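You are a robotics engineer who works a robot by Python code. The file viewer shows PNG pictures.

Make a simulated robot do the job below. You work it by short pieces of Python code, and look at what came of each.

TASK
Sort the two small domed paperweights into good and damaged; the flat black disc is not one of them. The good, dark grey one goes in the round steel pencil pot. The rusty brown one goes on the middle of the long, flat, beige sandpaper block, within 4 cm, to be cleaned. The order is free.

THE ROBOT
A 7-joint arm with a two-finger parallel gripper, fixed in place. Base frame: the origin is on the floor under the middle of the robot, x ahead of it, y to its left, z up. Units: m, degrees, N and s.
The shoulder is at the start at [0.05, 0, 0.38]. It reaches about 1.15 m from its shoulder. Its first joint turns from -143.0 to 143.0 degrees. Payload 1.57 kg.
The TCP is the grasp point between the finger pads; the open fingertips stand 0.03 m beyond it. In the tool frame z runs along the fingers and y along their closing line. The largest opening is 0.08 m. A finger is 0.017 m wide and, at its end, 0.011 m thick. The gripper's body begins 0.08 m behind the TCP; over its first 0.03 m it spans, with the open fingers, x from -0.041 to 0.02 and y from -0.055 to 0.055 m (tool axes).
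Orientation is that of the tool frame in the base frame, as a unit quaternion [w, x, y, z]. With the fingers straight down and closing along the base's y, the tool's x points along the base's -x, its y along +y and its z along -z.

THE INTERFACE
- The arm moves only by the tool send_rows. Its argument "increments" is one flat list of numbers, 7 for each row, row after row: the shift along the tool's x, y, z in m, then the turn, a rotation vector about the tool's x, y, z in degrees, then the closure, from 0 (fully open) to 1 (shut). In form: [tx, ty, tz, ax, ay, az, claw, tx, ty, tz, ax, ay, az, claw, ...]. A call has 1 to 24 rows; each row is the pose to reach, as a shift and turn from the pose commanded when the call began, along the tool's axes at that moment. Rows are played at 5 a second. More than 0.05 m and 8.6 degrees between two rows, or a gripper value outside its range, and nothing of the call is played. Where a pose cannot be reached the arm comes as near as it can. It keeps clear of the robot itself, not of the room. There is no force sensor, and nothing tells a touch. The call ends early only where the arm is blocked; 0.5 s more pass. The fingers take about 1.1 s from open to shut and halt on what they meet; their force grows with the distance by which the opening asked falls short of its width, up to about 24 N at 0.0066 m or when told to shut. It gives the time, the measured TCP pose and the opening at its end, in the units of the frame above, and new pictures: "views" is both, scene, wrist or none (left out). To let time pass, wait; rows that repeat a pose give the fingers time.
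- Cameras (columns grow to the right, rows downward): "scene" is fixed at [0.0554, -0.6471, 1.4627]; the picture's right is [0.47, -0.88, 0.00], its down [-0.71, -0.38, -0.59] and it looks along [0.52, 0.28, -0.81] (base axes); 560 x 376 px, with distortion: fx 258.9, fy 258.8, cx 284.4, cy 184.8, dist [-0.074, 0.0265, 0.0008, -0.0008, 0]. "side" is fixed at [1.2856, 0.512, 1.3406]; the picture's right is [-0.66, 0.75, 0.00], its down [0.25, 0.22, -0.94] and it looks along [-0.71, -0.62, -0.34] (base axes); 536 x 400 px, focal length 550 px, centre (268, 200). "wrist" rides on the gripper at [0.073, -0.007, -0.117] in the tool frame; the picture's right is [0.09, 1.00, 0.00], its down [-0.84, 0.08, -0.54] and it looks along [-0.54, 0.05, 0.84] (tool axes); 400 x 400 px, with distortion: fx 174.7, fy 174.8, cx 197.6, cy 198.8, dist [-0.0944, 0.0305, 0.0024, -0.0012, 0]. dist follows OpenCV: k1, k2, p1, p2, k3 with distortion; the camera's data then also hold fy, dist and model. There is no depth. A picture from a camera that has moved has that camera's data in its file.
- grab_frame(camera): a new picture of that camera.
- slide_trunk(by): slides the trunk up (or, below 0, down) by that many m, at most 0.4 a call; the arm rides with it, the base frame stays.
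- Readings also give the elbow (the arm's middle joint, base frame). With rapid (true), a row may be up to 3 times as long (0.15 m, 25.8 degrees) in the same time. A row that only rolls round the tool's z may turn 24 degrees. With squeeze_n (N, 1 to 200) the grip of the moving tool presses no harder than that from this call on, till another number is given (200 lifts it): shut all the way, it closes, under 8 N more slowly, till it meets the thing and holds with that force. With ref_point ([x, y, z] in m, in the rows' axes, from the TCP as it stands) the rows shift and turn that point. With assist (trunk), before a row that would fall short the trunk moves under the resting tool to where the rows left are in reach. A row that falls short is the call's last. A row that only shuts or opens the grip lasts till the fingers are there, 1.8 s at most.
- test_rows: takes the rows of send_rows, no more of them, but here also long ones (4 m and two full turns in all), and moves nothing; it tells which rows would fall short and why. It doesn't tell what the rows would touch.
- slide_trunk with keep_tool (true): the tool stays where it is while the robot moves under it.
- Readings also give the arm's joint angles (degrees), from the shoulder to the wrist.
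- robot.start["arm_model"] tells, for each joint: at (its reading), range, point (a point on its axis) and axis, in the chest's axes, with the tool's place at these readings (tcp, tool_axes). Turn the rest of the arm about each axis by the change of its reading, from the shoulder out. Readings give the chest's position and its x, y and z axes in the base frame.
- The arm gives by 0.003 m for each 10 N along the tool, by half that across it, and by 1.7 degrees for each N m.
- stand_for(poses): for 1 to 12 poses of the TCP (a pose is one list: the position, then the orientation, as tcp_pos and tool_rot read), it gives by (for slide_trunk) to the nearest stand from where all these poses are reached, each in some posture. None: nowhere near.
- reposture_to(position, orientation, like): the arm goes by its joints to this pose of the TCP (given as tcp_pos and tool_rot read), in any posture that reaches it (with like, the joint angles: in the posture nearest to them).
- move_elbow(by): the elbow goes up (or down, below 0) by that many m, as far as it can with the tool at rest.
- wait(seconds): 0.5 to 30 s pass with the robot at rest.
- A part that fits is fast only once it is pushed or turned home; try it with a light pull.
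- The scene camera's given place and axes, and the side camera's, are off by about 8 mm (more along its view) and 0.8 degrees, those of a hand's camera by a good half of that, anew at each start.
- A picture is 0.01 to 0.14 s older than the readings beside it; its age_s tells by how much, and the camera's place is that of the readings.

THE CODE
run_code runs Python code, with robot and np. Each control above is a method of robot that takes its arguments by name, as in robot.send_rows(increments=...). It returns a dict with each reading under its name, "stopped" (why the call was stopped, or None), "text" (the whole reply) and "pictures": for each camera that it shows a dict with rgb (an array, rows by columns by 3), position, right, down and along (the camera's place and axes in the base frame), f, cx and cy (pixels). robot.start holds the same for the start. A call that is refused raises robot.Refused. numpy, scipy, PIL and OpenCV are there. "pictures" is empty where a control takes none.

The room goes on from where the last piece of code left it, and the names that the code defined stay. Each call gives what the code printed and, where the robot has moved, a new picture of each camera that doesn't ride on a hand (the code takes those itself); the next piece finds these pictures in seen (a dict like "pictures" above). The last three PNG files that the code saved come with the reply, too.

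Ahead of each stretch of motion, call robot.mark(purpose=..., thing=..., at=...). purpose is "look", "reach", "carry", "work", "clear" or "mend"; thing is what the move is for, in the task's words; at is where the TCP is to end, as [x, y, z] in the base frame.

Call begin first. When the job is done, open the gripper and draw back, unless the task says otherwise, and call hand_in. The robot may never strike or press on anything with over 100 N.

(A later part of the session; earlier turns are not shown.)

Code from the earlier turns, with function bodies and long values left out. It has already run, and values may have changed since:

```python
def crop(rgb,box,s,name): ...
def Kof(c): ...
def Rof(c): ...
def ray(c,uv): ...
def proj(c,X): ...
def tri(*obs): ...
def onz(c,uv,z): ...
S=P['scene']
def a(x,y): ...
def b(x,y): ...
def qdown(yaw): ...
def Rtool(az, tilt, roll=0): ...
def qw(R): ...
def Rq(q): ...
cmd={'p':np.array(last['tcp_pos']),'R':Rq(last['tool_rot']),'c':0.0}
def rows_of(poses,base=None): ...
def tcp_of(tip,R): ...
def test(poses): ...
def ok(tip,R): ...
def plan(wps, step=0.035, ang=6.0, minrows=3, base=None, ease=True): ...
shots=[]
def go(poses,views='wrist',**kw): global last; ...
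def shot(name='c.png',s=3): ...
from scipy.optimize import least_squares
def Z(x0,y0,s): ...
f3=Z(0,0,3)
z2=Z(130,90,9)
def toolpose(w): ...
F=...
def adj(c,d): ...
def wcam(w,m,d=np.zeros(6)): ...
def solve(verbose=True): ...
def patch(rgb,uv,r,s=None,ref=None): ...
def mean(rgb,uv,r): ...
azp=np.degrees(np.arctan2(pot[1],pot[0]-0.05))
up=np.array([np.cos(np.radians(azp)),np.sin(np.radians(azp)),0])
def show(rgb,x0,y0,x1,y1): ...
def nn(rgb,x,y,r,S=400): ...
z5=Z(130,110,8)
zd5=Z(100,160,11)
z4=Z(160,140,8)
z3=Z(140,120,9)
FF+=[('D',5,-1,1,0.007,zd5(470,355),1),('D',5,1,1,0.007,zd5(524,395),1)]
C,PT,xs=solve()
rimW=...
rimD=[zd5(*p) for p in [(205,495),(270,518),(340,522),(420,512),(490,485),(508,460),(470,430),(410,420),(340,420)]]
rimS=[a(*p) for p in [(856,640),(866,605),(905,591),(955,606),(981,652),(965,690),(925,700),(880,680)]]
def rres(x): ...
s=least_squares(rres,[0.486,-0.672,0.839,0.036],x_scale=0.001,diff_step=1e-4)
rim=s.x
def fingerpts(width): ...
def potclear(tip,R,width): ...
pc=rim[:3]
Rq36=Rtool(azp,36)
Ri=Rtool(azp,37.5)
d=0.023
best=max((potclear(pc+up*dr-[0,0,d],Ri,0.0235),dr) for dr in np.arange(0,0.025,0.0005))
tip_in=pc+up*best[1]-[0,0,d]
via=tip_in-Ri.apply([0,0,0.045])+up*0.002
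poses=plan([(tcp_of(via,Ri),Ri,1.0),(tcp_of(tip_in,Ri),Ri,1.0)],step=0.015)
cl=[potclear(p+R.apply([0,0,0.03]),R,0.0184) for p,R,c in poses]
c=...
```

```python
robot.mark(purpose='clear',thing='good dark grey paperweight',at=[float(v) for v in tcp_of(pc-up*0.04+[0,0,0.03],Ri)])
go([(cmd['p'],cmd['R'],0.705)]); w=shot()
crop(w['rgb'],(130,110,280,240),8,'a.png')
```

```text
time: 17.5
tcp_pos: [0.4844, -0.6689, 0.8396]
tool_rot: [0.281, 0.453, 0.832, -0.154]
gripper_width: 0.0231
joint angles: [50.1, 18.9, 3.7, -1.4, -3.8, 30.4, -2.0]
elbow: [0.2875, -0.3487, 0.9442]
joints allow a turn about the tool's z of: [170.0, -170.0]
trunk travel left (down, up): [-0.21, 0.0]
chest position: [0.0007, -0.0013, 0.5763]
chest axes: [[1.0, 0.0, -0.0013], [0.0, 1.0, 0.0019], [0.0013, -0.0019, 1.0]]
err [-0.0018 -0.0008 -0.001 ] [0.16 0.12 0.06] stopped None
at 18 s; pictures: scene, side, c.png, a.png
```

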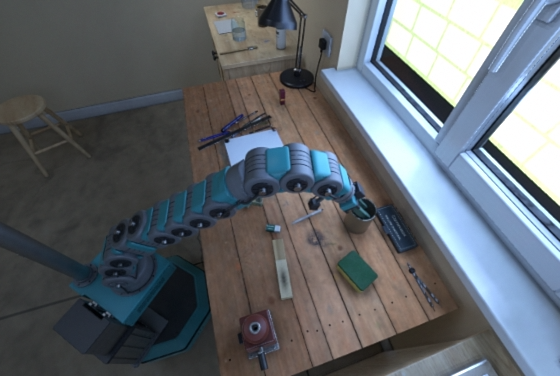

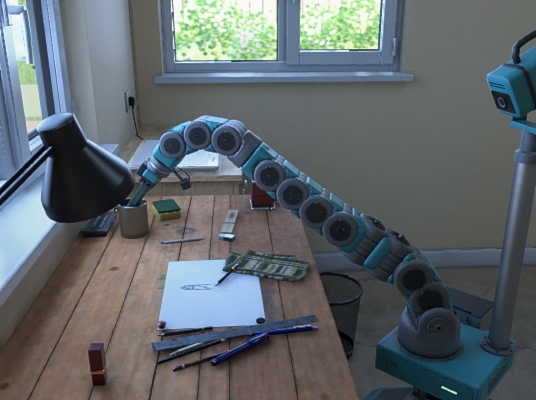

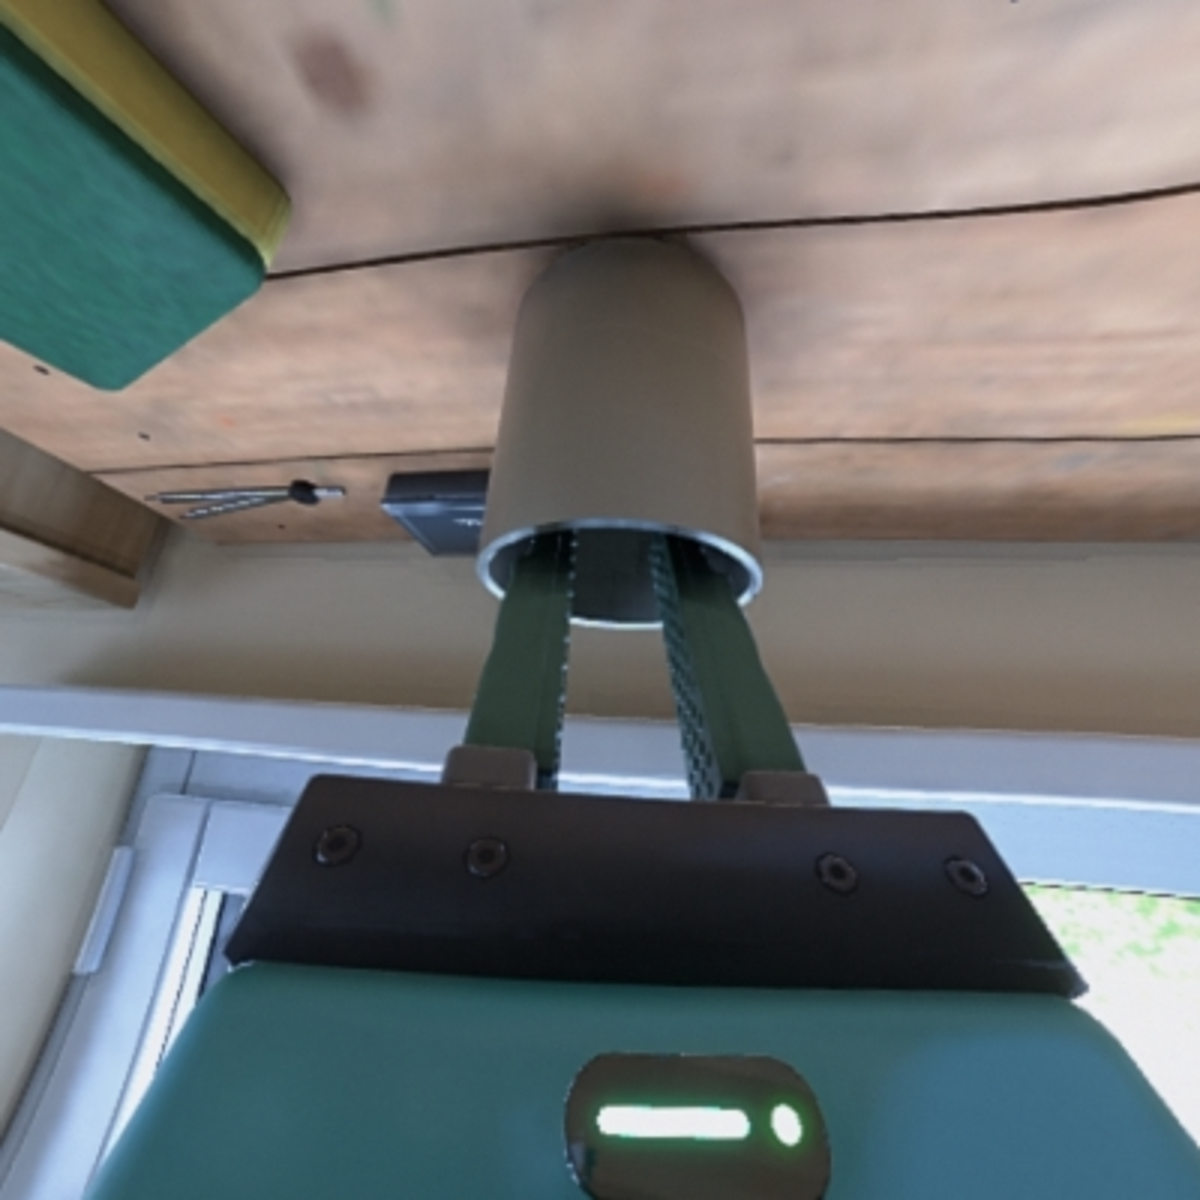

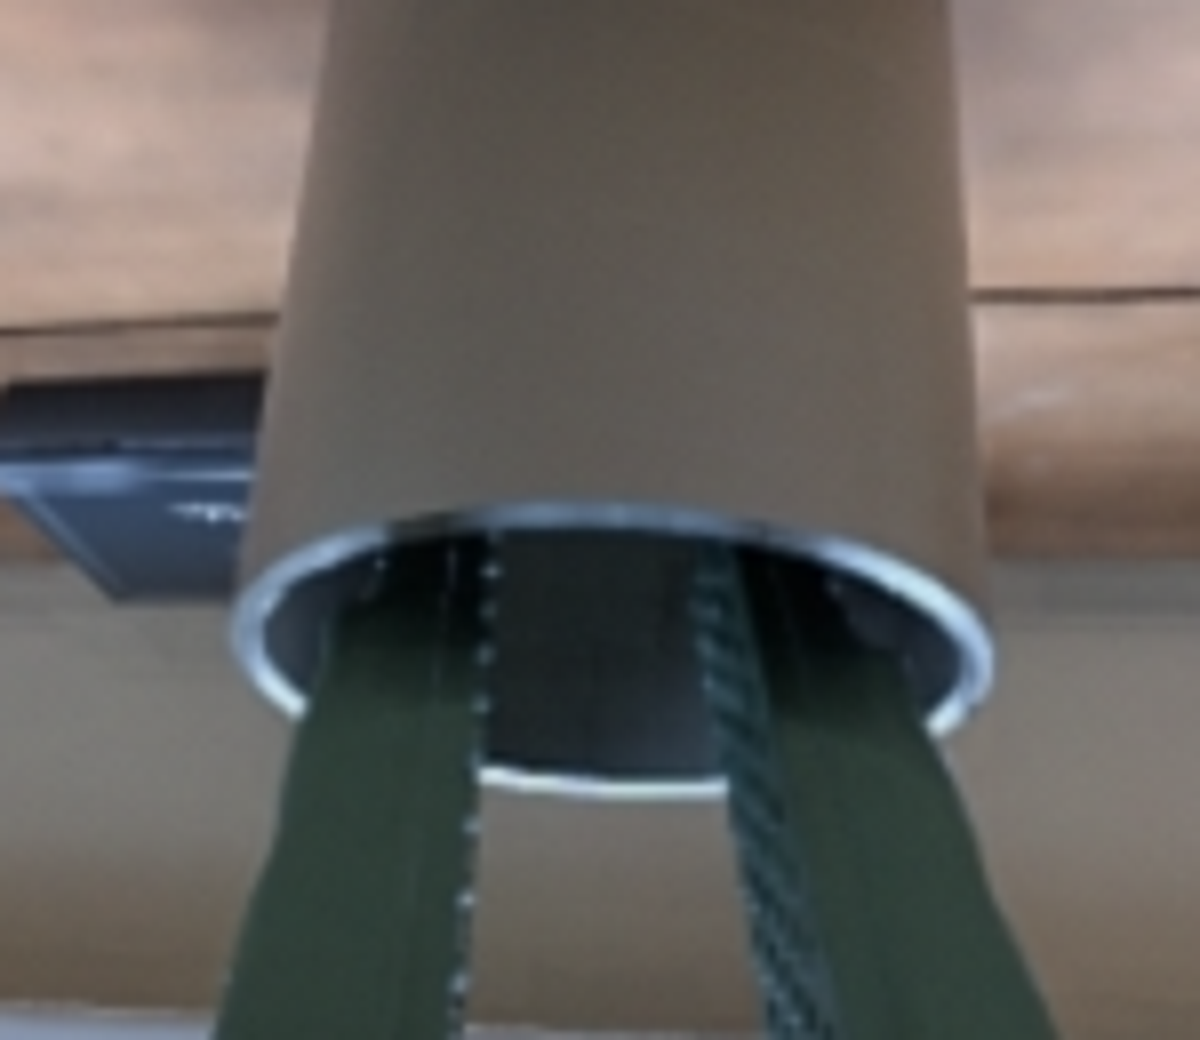

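```python
ru=np.array([PT['rust'][0],PT['rust'][1],0.7625]); zt=xs[18]
def segdist(X,A,B):
    t=np.clip((X-A)@(B-A)/((B-A)@(B-A)),0,1); return np.linalg.norm(X-A-t[:,None]*(B-A),axis=1)
def grasp_tip(g,R,low=0.0027):
    z=R.apply([0,0,1]); h=zt+low+0.0085*abs(R.apply([1,0,0])[2]); return g+z*((h-g[2])/z[2])
def penclear(tip,R,width):
    X=tcp_of(tip,R)+R.apply(fingerpts(width+0.0018))
    A=np.r_[PT['penend'][:2],zt+0.0037];B=np.r_[PT['pentip'][:2],zt+0.0037]
    return segdist(X,A,B).min()-0.004
for az in (0,10,20,25,30,35):
    for t in (22,24,26,28,30):
        R=Rtool(az,t); tp=grasp_tip(ru,R)
        o=[ok(tp,R)[0],ok(tp-R.apply([0,0,0.05]),R)[0],ok(tp+[-0.005,-0.005,0.03],R)[0]]
        if all(o): print(az,t,round(penclear(tp,R,0.034),4)); break
```

```text
0 22 0.0002
10 22 0.0015
20 24 0.003
25 26 0.0044
30 30 0.0065
at 18 s; pictures: scene, side
```

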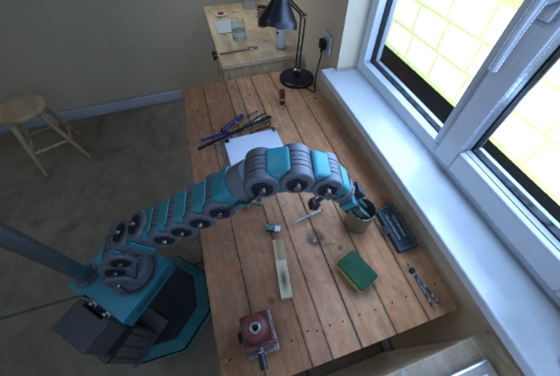

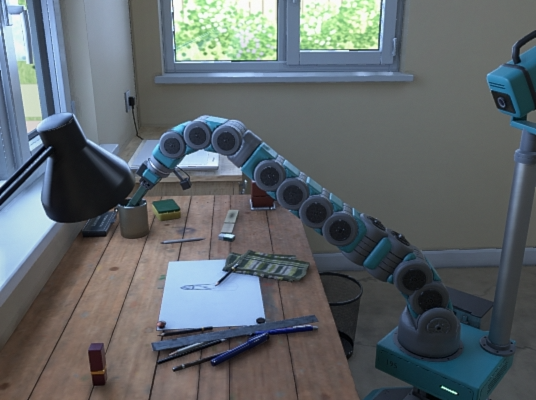

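```python
Rr=Rtool(25,27); tipr=grasp_tip(ru,Rr)
out=tip_in-Ri.apply([0,0,0.062])+up*0.002
p1=plan([(tcp_of(out,Ri),Ri,0.705)],step=0.018)
print(np.round([potclear(p+R.apply([0,0,0.03]),R,0.0231) for p,R,c in p1],4))
base={'p':p1[-1][0],'R':Ri,'c':0.705}
Ra=Rtool(-50,35); Rb=Rtool(-12,29)
w2=[(tcp_of([0.49,-0.59,0.875],Ra),Ra,0.69),(tcp_of([0.625,-0.385,0.845],Rb),Rb,0.6),(tcp_of(tipr-Rr.apply([0,0,0.045]),Rr),Rr,0.56)]
p2=plan(w2,base=base,step=0.035,ang=6.3)
print(len(p1),len(p2),np.round([potclear(p+R.apply([0,0,0.03]),R,0.026) for p,R,c in p2[:6]],4))
prev=(base['p'],base['R']);mx=[0,0]
for p,R,c in p2:
    mx=[max(mx[0],np.linalg.norm(p-prev[0])),max(mx[1],(prev[1].inv()*R).magnitude()*57.3)];prev=(p,R)
print(mx)
t=test(p1[-1:]+p2)['text'];print(t)
if t.startswith('every') and mx[0]<0.05 and mx[1]<8.5:
    go(p1)
    robot.mark(purpose='reach',thing='rusty brown paperweight',at=[float(v) for v in tcp_of(tipr,Rr)])
    go(p2); w=shot()
    crop(w['rgb'],(140,100,280,220),9,'a.png')
    c=wcam(w,xs[12:18]); print((proj(c,ru)-[140,100]+.5)*9)
```

```text
[0.0049 0.0074 0.0077 0.014  0.02  ]
5 19 [0.0229 0.0283 0.0371 0.0479 0.0627 0.0856]
[np.float64(0.041064087880060475), 6.925813830533936]
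every row is in reach
time: 19.4
tcp_pos: [0.4652, -0.6408, 0.8877]
tool_rot: [0.281, 0.453, 0.832, -0.153]
gripper_width: 0.0231
joint angles: [50.1, 17.8, 3.5, -2.5, -4.2, 33.0, -2.1]
elbow: [0.2738, -0.3306, 0.9715]
joints allow a turn about the tool's z of: [170.0, -170.0]
trunk travel left (down, up): [-0.21, 0.0]
chest position: [0.0006, -0.0012, 0.5763]
chest axes: [[1.0, 0.0, -0.0012], [0.0, 1.0, 0.0017], [0.0012, -0.0017, 1.0]]
err [-0.0015 -0.0027 -0.0021] [0.07 0.18 0.09] stopped None
time: 23.9
tcp_pos: [0.7019, -0.2608, 0.8244]
tool_rot: [0.229, -0.209, 0.949, 0.052]
gripper_width: 0.0359
joint angles: [32.8, 17.9, -0.1, -0.8, 24.9, 37.4, -44.4]
elbow: [0.3956, -0.2199, 0.9625]
joints allow a turn about the tool's z of: [220.0, -130.0]
trunk travel left (down, up): [-0.21, 0.0]
chest position: [0.0014, -0.0012, 0.5754]
chest axes: [[1.0, 0.0, -0.0023], [0.0, 1.0, 0.0007], [0.0023, -0.0007, 1.0]]
err [-0.0017 -0.0003 -0.0004] [-0.1  -0.17  0.18] stopped None
[[573.48705204 553.55786257]]
at 24 s; pictures: scene, side, c.png, a.png
```

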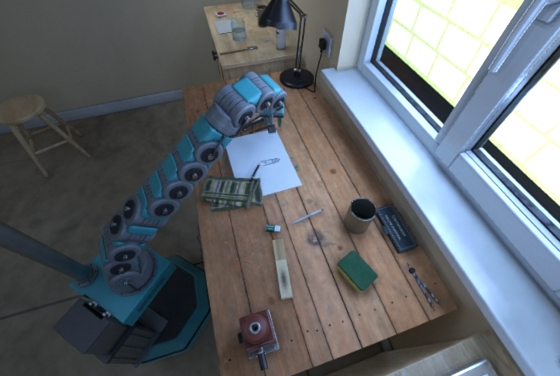

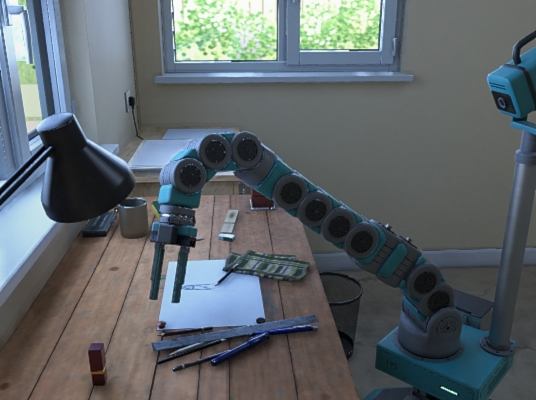

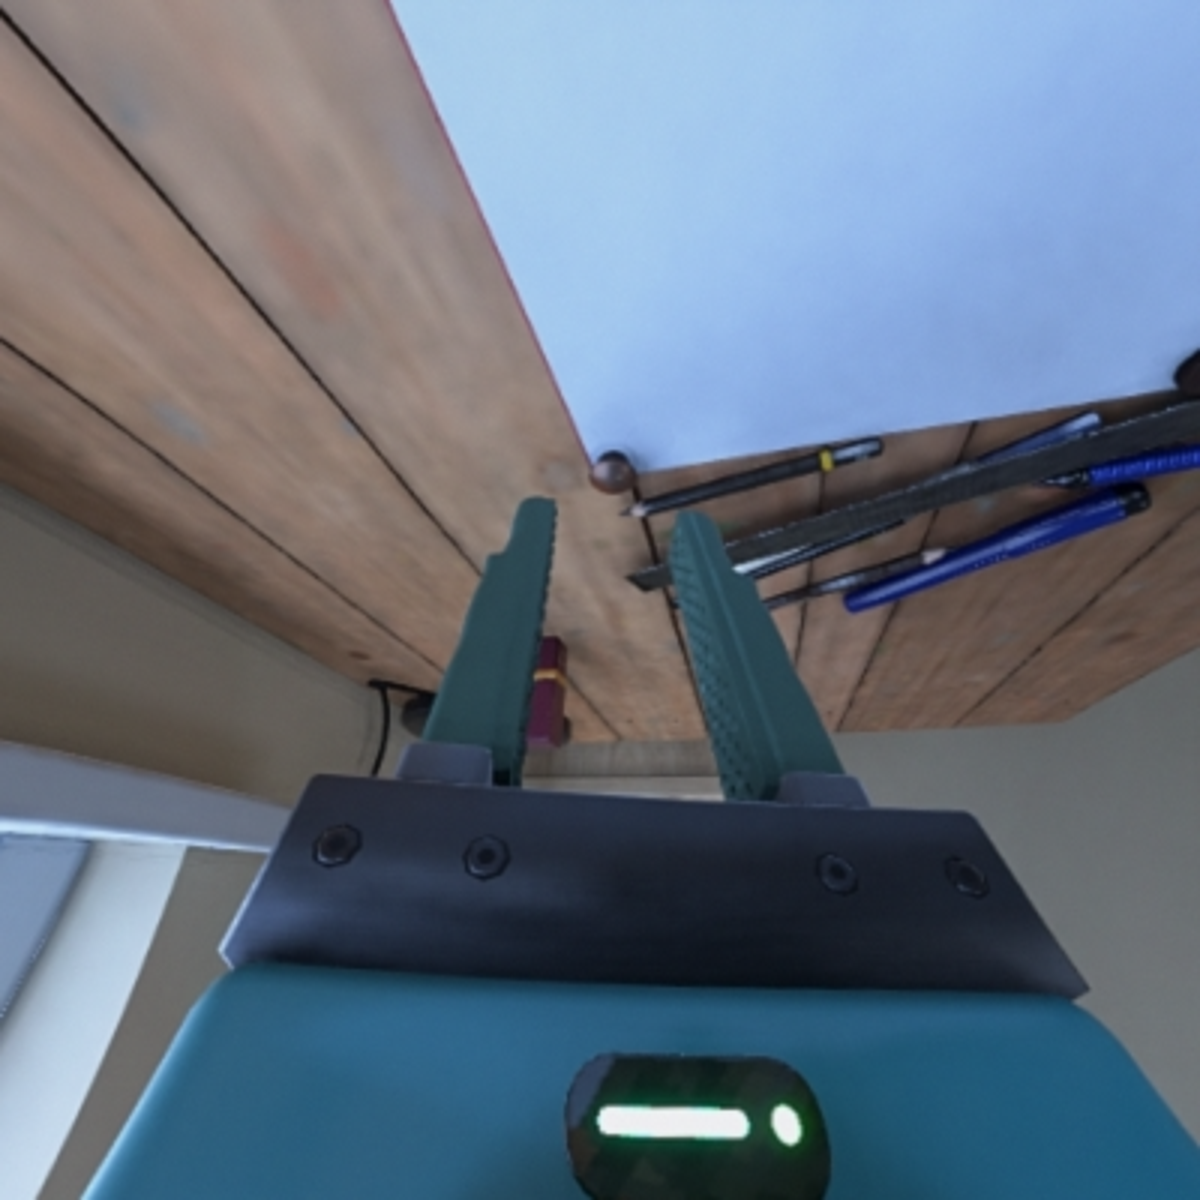

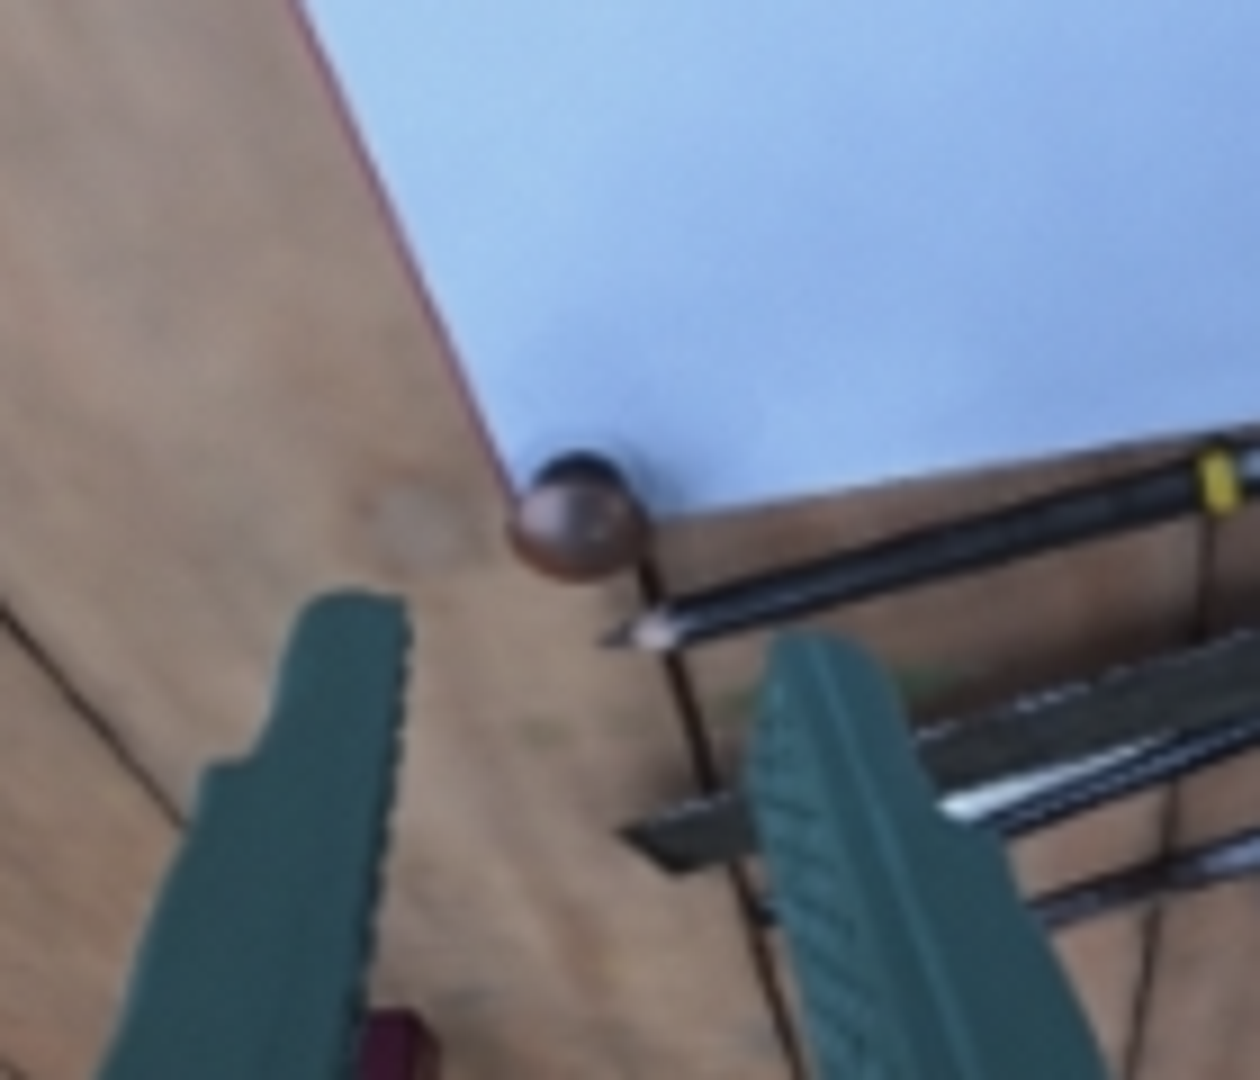

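```python
i8=len(shots)-1; z8=Z(140,100,9)
F['rust'][1][i8]=z8(578,526); F['pentip'][1][i8]=z8(598,643); F['rulerC'][1][i8]=z8(616,833); F['penend'][1][i8]=f3(883,446)
F['groove2'][1][i8]=f3(974,421); F['blueend'][1][i8]=f3(846,604)
F['rust'][1].pop(0); F['rust'][1].pop('S')
C,PT,xs=solve()
zt=xs[18]
# stem foot: near edge of the base on the paper
for k,uv in ((i8,z8(582,452)),(4,z4(785,632))):
    X=onz(C[k],uv,zt); v=X-C[k]['position']; v[2]=0; v/=np.linalg.norm(v); print('foot centre',(X+v*0.0062).round(4))
for k,uv in ((2,z2(622,552)),(3,z3(608,421))):
    X=onz(C[k],uv,zt); v=X-C[k]['position']; v[2]=0; v/=np.linalg.norm(v); print('grey foot centre',(X+v*0.0062).round(4))
print('dome width',np.linalg.norm(onz(C[i8],z8(508,520),PT['rust'][2])-onz(C[i8],z8(650,530),PT['rust'][2])))
```

```text
res drawL D [-1.7  0.2]
  res penend 8 [-1.1 -0.2]
  res stump S [ 0.8 -1. ]
  fing 2 1 -1 [0.2 0.1]
  fing 2 1 1 [-0.1 -0.4]
  fing 2 -1 1 [0.1 0. ]
  fing 0 1 -1 [-0.1  0.1]
  fing 0 1 1 [-0.2  0. ]
  fing 0 -1 1 [0.5 0.6]
  fing D -1 -1 [0.4 0.4]
  fing D 1 -1 [0.4 0.3]
  fing D -1 1 [-0.  0.]
  fing D 1 1 [-0.2 -0.1]
  fing D -1 1 [ 0.3 -0.2]
  fing D 1 1 [ 0.4 -0.1]
S [ 0.0028  0.0026 -0.0012] [-0.48  0.16 -0.34] D [-0.002  -0.002  -0.0058] [-0.13  0.14 -0.04] M [-0.002  -0.0056 -0.0002] [ 0.26 -0.74 -0.15]
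table 0.7511 0.0009 fing [ 0.0009  0.     -0.0005]
paperc [ 0.5404 -0.4635  0.7512] [0.0008 0.0011 0.001 ]
knot [ 0.6459 -0.5328  0.7506] [0.001  0.0011 0.001 ]
knot2 [ 0.3899 -0.6563  0.7511] [0.0009 0.0013 0.001 ]
ptip [ 0.5546 -0.2857  0.7553] [0.0007 0.0006 0.0014]
drawtip [ 0.6071 -0.3405  0.7511] [0.0008 0.0007 0.001 ]
drawY [ 0.5978 -0.3367  0.7511] [0.0008 0.0007 0.001 ]
drawL [ 0.5818 -0.3318  0.7513] [0.0008 0.0007 0.001 ]
drawR [ 0.5944 -0.3178  0.7513] [0.0008 0.0007 0.001 ]
drawc [ 0.5347 -0.2437  0.7511] [0.0007 0.0005 0.001 ]
drawd [ 0.5714 -0.2798  0.7511] [0.0008 0.0006 0.001 ]
drawe [ 0.5112 -0.2676  0.7511] [0.0007 0.0006 0.001 ]
green [ 0.6332 -0.3759  0.7511] [0.0011 0.001  0.001 ]
band [ 0.4818 -0.3016  0.7639] [0.0007 0.0008 0.0014]
clothc [ 0.4939 -0.3252  0.7583] [0.0007 0.001  0.0016]
disc [ 0.5918 -0.1169  0.7556] [0.0009 0.0007 0.0012]
rust [ 0.7317 -0.2473  0.7592] [0.001  0.0007 0.0011]
grey [ 0.6199 -0.2849  0.7623] [0.0009 0.0006 0.0012]
groove [ 0.736  -0.2364  0.7511] [0.0011 0.0008 0.001 ]
groove2 [ 0.6443 -0.1499  0.7509] [0.0008 0.0007 0.001 ]
pentip [ 0.7564 -0.2287  0.7538] [0.001  0.0007 0.0011]
penend [ 0.6694 -0.1711  0.7536] [0.0009 0.0007 0.0011]
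rulerA [ 0.5029 -0.0539  0.7523] [0.0008 0.0007 0.0012]
rulerB [ 0.5129 -0.0351  0.7496] [0.0009 0.001  0.0014]
rulerC [ 0.7862 -0.2066  0.7628] [0.0012 0.0008 0.0011]
blueend [ 0.7496 -0.087   0.7569] [0.0011 0.001  0.0011]
blk3 [ 0.2036 -0.596   0.7576] [0.0018 0.0019 0.0023]
blk4 [ 0.1864 -0.5712  0.7583] [0.0018 0.0019 0.0024]
pot [ 0.4868 -0.6725  0.8395] [0.0017 0.0018 0.0017]
stump [ 0.4869 -0.5635  0.7556] [0.0012 0.001  0.0017]
stump2 [ 0.3921 -0.4973  0.754 ] [0.0016 0.0018 0.0018]
foot centre [ 0.7326 -0.2463  0.7511]
foot centre [ 0.7347 -0.2466  0.7511]
grey foot centre [ 0.6211 -0.2853  0.7511]
grey foot centre [ 0.6213 -0.2854  0.7511]
dome width 0.017994295234613312
at 24 s; pictures: none, as the robot has not moved
```

```python
ru=np.array([0.7322,-0.2470,0.7590])
for az,t in ((25,22),(25,23),(25,24),(28,24),(28,25),(30,25)):
    R=Rtool(az,t); tp=grasp_tip(ru-R.apply([0.0012,0,0]),R,0.002)
    print(az,t,ok(tp,R)[0],round(penclear(tp,R,0.031),4),R.inv().apply(ru-tp).round(4))
Rr2=Rtool(25,24); tipr=grasp_tip(ru-Rr2.apply([0.0012,0,0]),Rr2,0.002)
off=C[i8]['tp']-cmd['p']; print('off',off.round(4))
off=off*np.array([0.6,0.6,0.5])
Rm_=Rtool(25,25)
poses=plan([(tcp_of(tipr-Rm_.apply([0,0,0.018])-off,Rm_),Rm_,0.61),(tcp_of(tipr-off,Rr2),Rr2,0.61)],step=0.013)
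print(np.round([penclear(p+off+R.apply([0,0,0.03]),R,0.08*(1-c)) for p,R,c in poses],4),test(poses)['text'])
```

```text
25 22 False 0.0032 [ 0.0012 -0.     -0.0034]
25 23 True 0.0034 [ 0.0012  0.     -0.0033]
25 24 True 0.0036 [ 0.0012  0.     -0.0032]
28 24 True 0.0044 [ 0.0012  0.     -0.0032]
28 25 True 0.0046 [ 0.0012 -0.     -0.0031]
30 25 True 0.0051 [ 0.0012  0.     -0.0031]
off [-0.0009 -0.0004 -0.    ]
[0.0427 0.0324 0.0193 0.009  0.0036] every row is in reach
at 24 s; pictures: scene, side
```

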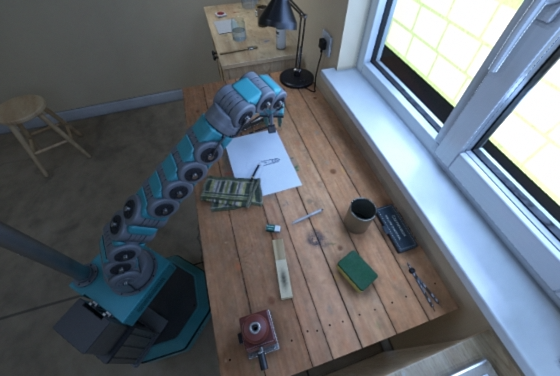

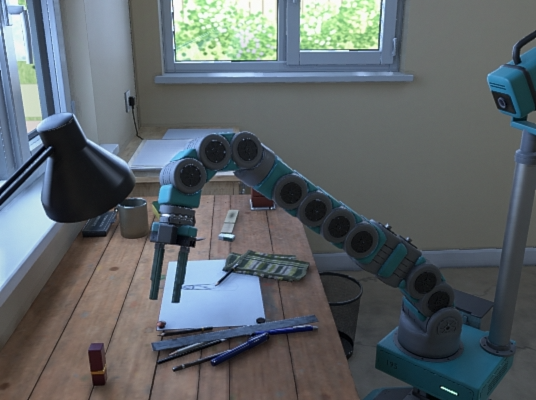

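```python
go(poses); w=shot()
crop(w['rgb'],(160,140,260,220),12,'a.png')
sd_=robot.grab_frame(camera='side')['pictures']['side']; crop(sd_['rgb'],(130,285,200,350),14,'b.png')
c=wcam(w,xs[12:18]); print((proj(c,ru)-[160,140]+.5)*12, c['tR'].inv().apply(ru-c['tp']).round(4))
print('low corner',(c['tp']+c['tR'].apply([0.0085,0,0.03]))[2]-zt)
```

```text
time: 25.5
tcp_pos: [0.7221, -0.2531, 0.7836]
tool_rot: [0.201, -0.212, 0.955, 0.048]
gripper_width: 0.0315
joint angles: [32.6, 19.0, -1.7, -0.9, 22.9, 36.9, -43.3]
elbow: [0.4162, -0.2125, 0.9423]
joints allow a turn about the tool's z of: [220.0, -130.0]
trunk travel left (down, up): [-0.21, 0.0]
chest position: [0.0015, -0.0012, 0.5754]
chest axes: [[1.0, 0.0, -0.0024], [0.0, 1.0, 0.0006], [0.0024, -0.0006, 1.0]]
err [-0.0017 -0.0022 -0.0004] [-0.38  0.15  0.05] stopped None
[[550.54005195 444.83015973]] [0.0005 0.0007 0.0274]
low corner 0.0023039719291265692
at 26 s; pictures: scene, side, c.png, a.png, b.png
```

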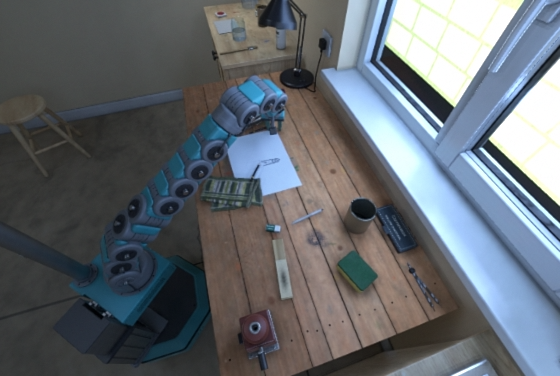

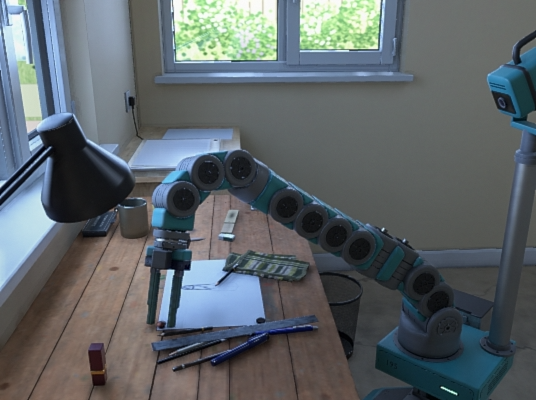

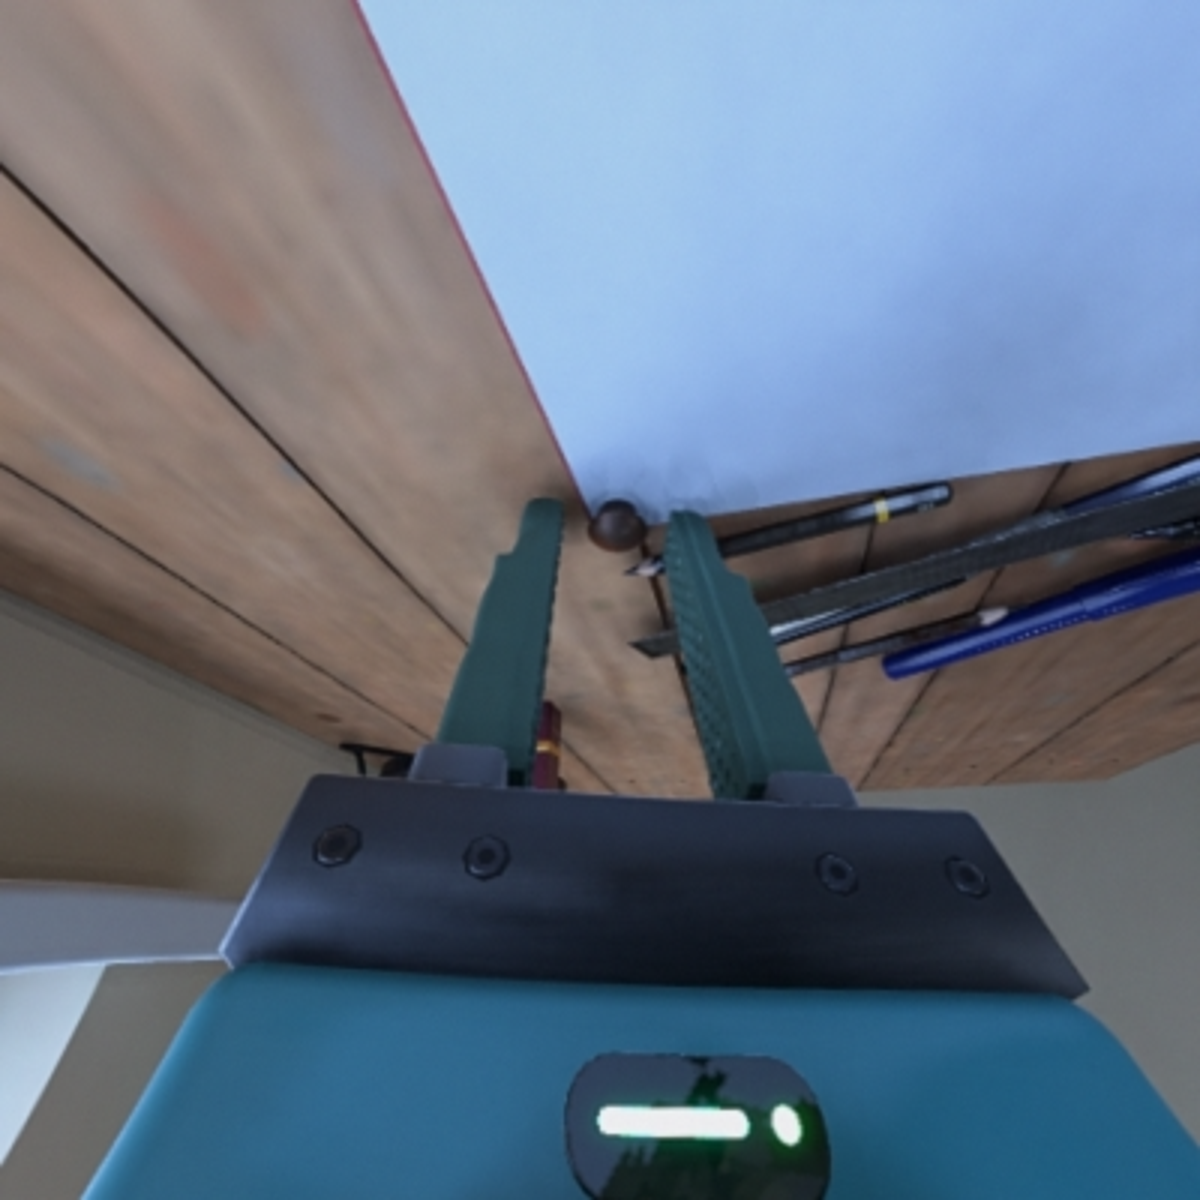

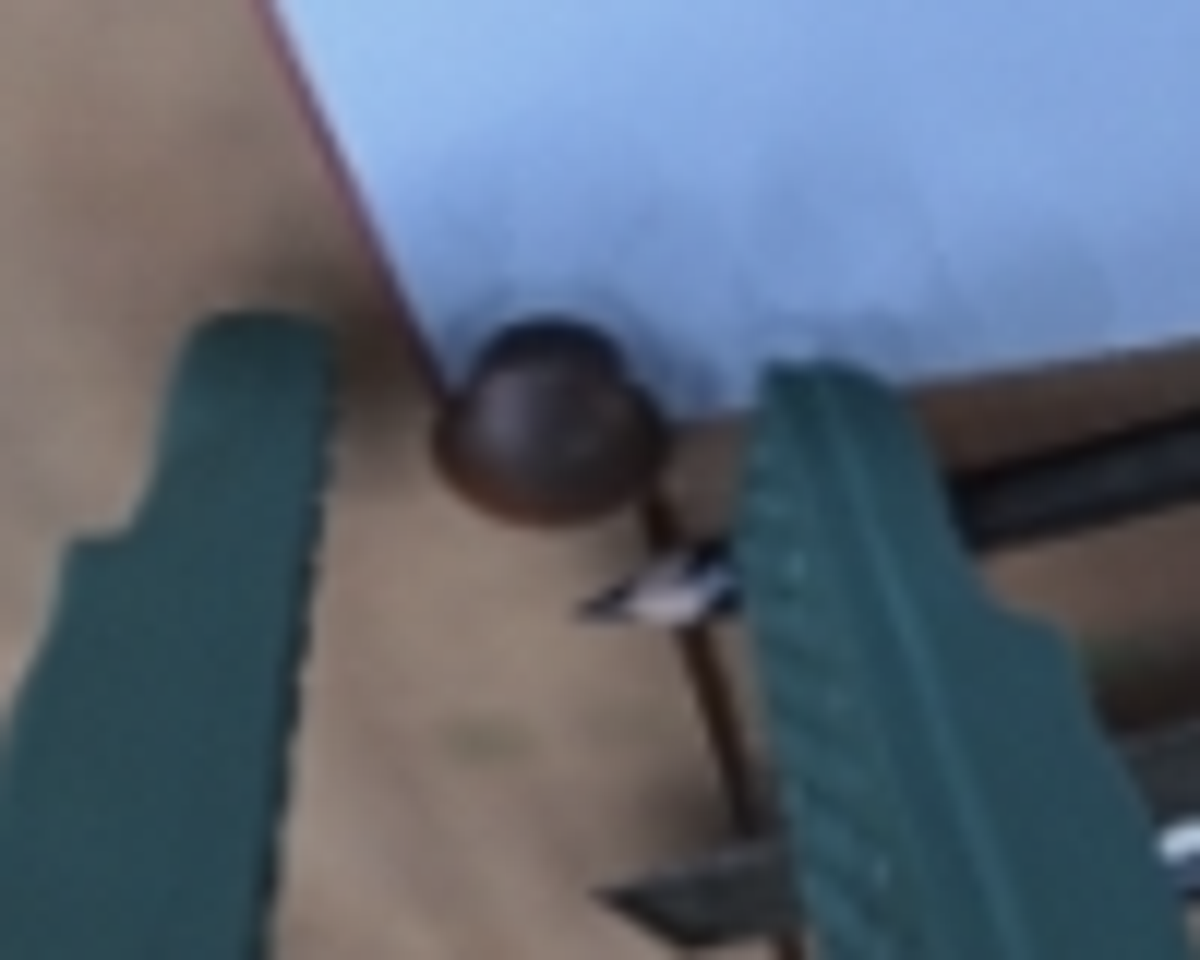

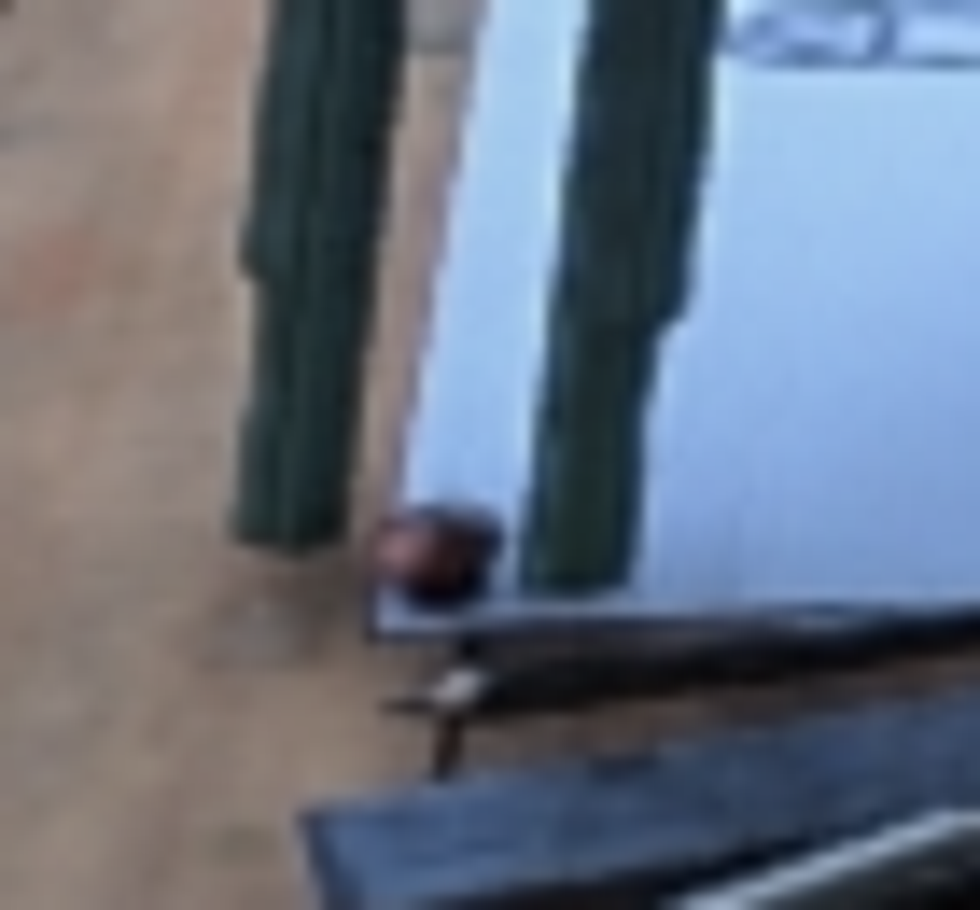

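```python
p=cmd['p']+np.array([0.0003,0.0005,-0.0009])
go([(p,cmd['R'],0.68),(p,cmd['R'],1.0)],squeeze_n=12); w=shot()
crop(w['rgb'],(160,140,260,220),12,'a.png')
c=wcam(w,xs[12:18]); print(c['tR'].inv().apply(ru-c['tp']).round(4))
grip_tip=c['tp']+c['tR'].apply([0,0,0.03]); grip_cmd=dict(cmd); grip_meas=(c['tp'],c['tR'])
print('low corner',(c['tp']+c['tR'].apply([0.0085,0,0.03]))[2]-zt)
# sandpaper block
crop(S['rgb'],(260,220,310,310),12,'b.png')
```

```text
time: 26.6
tcp_pos: [0.7231, -0.2526, 0.7846]
tool_rot: [0.204, -0.211, 0.955, 0.046]
gripper_width: 0.0178
joint angles: [32.8, 18.7, -1.8, -0.4, 23.0, 36.5, -43.8]
elbow: [0.4165, -0.2121, 0.947]
joints allow a turn about the tool's z of: [220.0, -130.0]
trunk travel left (down, up): [-0.21, 0.0]
chest position: [0.0015, -0.0012, 0.5754]
chest axes: [[1.0, 0.0, -0.0023], [0.0, 1.0, 0.0007], [0.0023, -0.0007, 1.0]]
err [-0.001  -0.0022  0.0015] [-0.07 -0.14  0.1 ] stopped None
[0.0009 0.0013 0.0271]
low corner 0.0021114326316753473
at 27 s; pictures: scene, side, c.png, a.png, b.png
```

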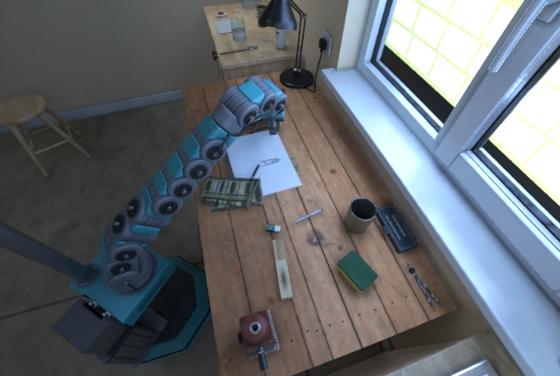

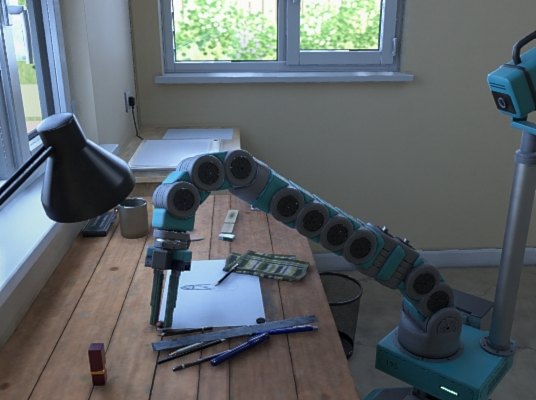

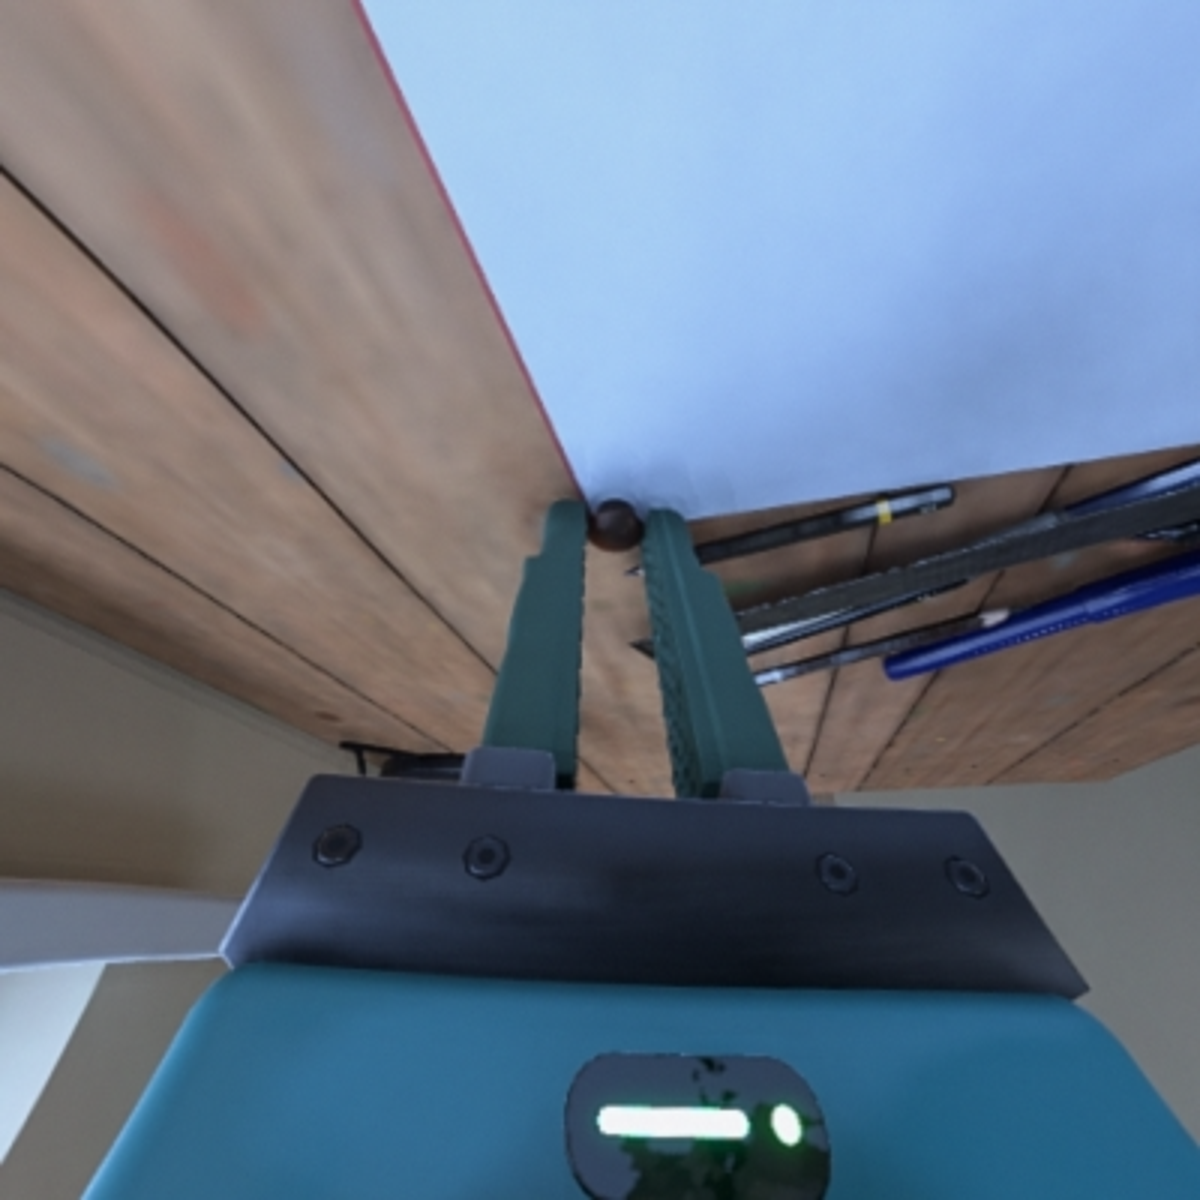

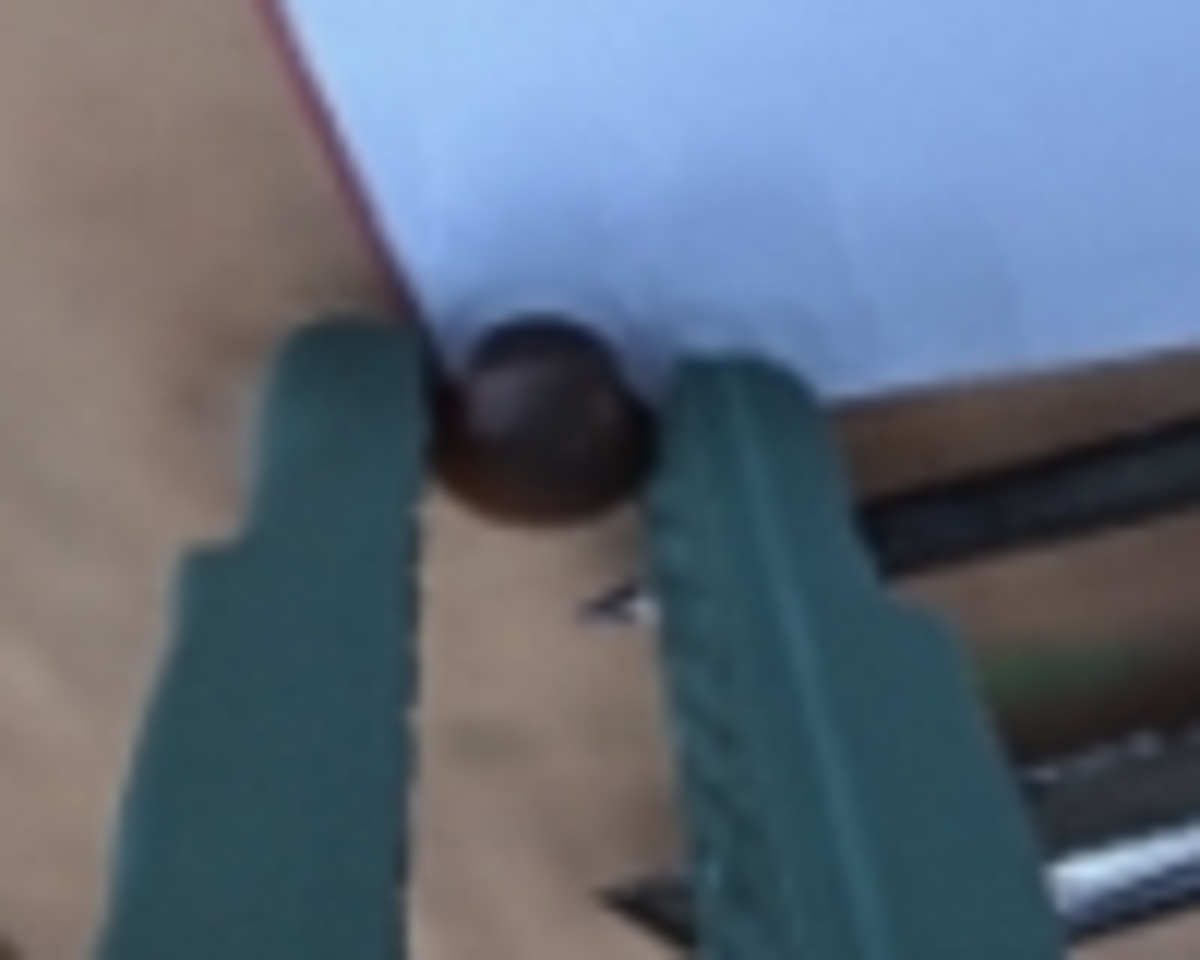

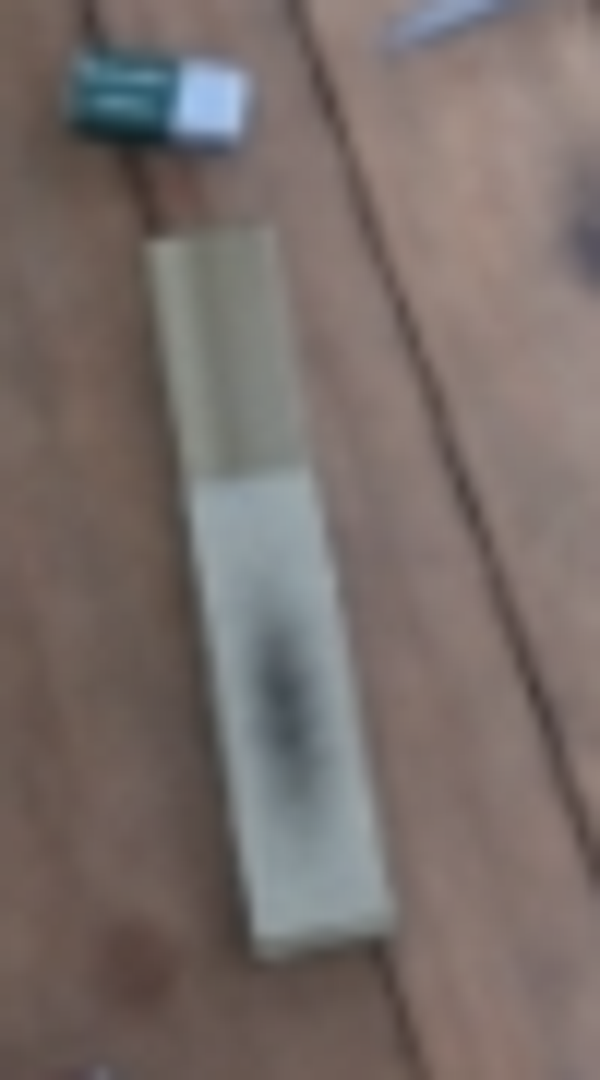

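```python
zb=Z(260,220,12)
ends=[onz(C['S'],zb(*u),z) for u,z in (((146,242),0.755),((273,228),0.755),((393,922),0.759),((254,940),0.759))]
mid=np.mean(ends,0); axis=(ends[2]+ends[3]-ends[0]-ends[1]); axis[2]=0; L=np.linalg.norm(axis)/2; axis/=2*L
print(np.round(ends,4),mid.round(4),L,axis)
tgt=mid+axis*0.010; tgt[2]=0.759
Rb_=Rtool(-58,24)
foot_tool=grip_meas[1].inv().apply(np.r_[ru[:2],zt]-grip_meas[0]); foot_tool[1]=0; print(foot_tool)
place=tgt-Rb_.apply(foot_tool)
Ra=Rtool(22,26); Rc=Rtool(-20,24)
tip0=cmd['p']+cmd['R'].apply([0,0,0.03])
wps=[(tcp_of(tip0+[-0.012,-0.008,0.032],Ra),Ra,1.0),(tcp_of([0.52,-0.40,0.835],Rc),Rc,1.0),(place+[0.012,0.012,0.04],Rb_,1.0)]
poses=plan(wps,step=0.032,ang=6)
prev=(cmd['p'],cmd['R']);mx=[0,0]
for p,R,c in poses:
    mx=[max(mx[0],np.linalg.norm(p-prev[0])),max(mx[1],(prev[1].inv()*R).magnitude()*57.3)];prev=(p,R)
print(len(poses),mx,np.round([p[2] for p,R,c in poses],3))
robot.mark(purpose='carry',thing='rusty brown paperweight',at=[float(v) for v in place])
if len(poses)<=24 and go(poses):
    w=shot()
    crop(w['rgb'],(110,80,310,240),6,'a.png')
    sd_=robot.grab_frame(camera='side')['pictures']['side']; crop(sd_['rgb'],(195,175,275,250),12,'b.png')
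```

```text
[[ 0.3178 -0.4713  0.755 ]
 [ 0.3355 -0.4969  0.755 ]
 [ 0.2036 -0.596   0.759 ]
 [ 0.1865 -0.5714  0.759 ]] [ 0.2608 -0.5339  0.757 ] 0.16501942406252276 [-0.79721079 -0.60370105  0.        ]
[0.00410592 0.         0.03428602]
23 [np.float64(0.039444390709250675), 6.5723369797715865] [0.796 0.809 0.817 0.823 0.83  0.837 0.844 0.85  0.856 0.86  0.862 0.862 0.862 0.86  0.858 0.855 0.852 0.849 0.845 0.842 0.838 0.835 0.832]
time: 32.2
tcp_pos: [0.2584, -0.5204, 0.8327]
tool_rot: [0.181, 0.474, 0.855, -0.103]
gripper_width: 0.0178
joint angles: [64.8, 4.3, 3.5, 16.7, -3.1, 25.5, -9.9]
elbow: [0.1102, -0.2124, 1.0721]
joints allow a turn about the tool's z of: [200.0, -170.0]
trunk travel left (down, up): [-0.21, 0.0]
chest position: [0.0007, -0.0001, 0.5739]
chest axes: [[1.0, 0.0, 0.0], [0.0, 1.0, 0.001], [0.0, -0.001, 1.0]]
err [-0.0011 -0.0011  0.0007] [ 0.26 -0.05 -0.05] stopped None
at 32 s; pictures: scene, side, c.png, a.png, b.png
```

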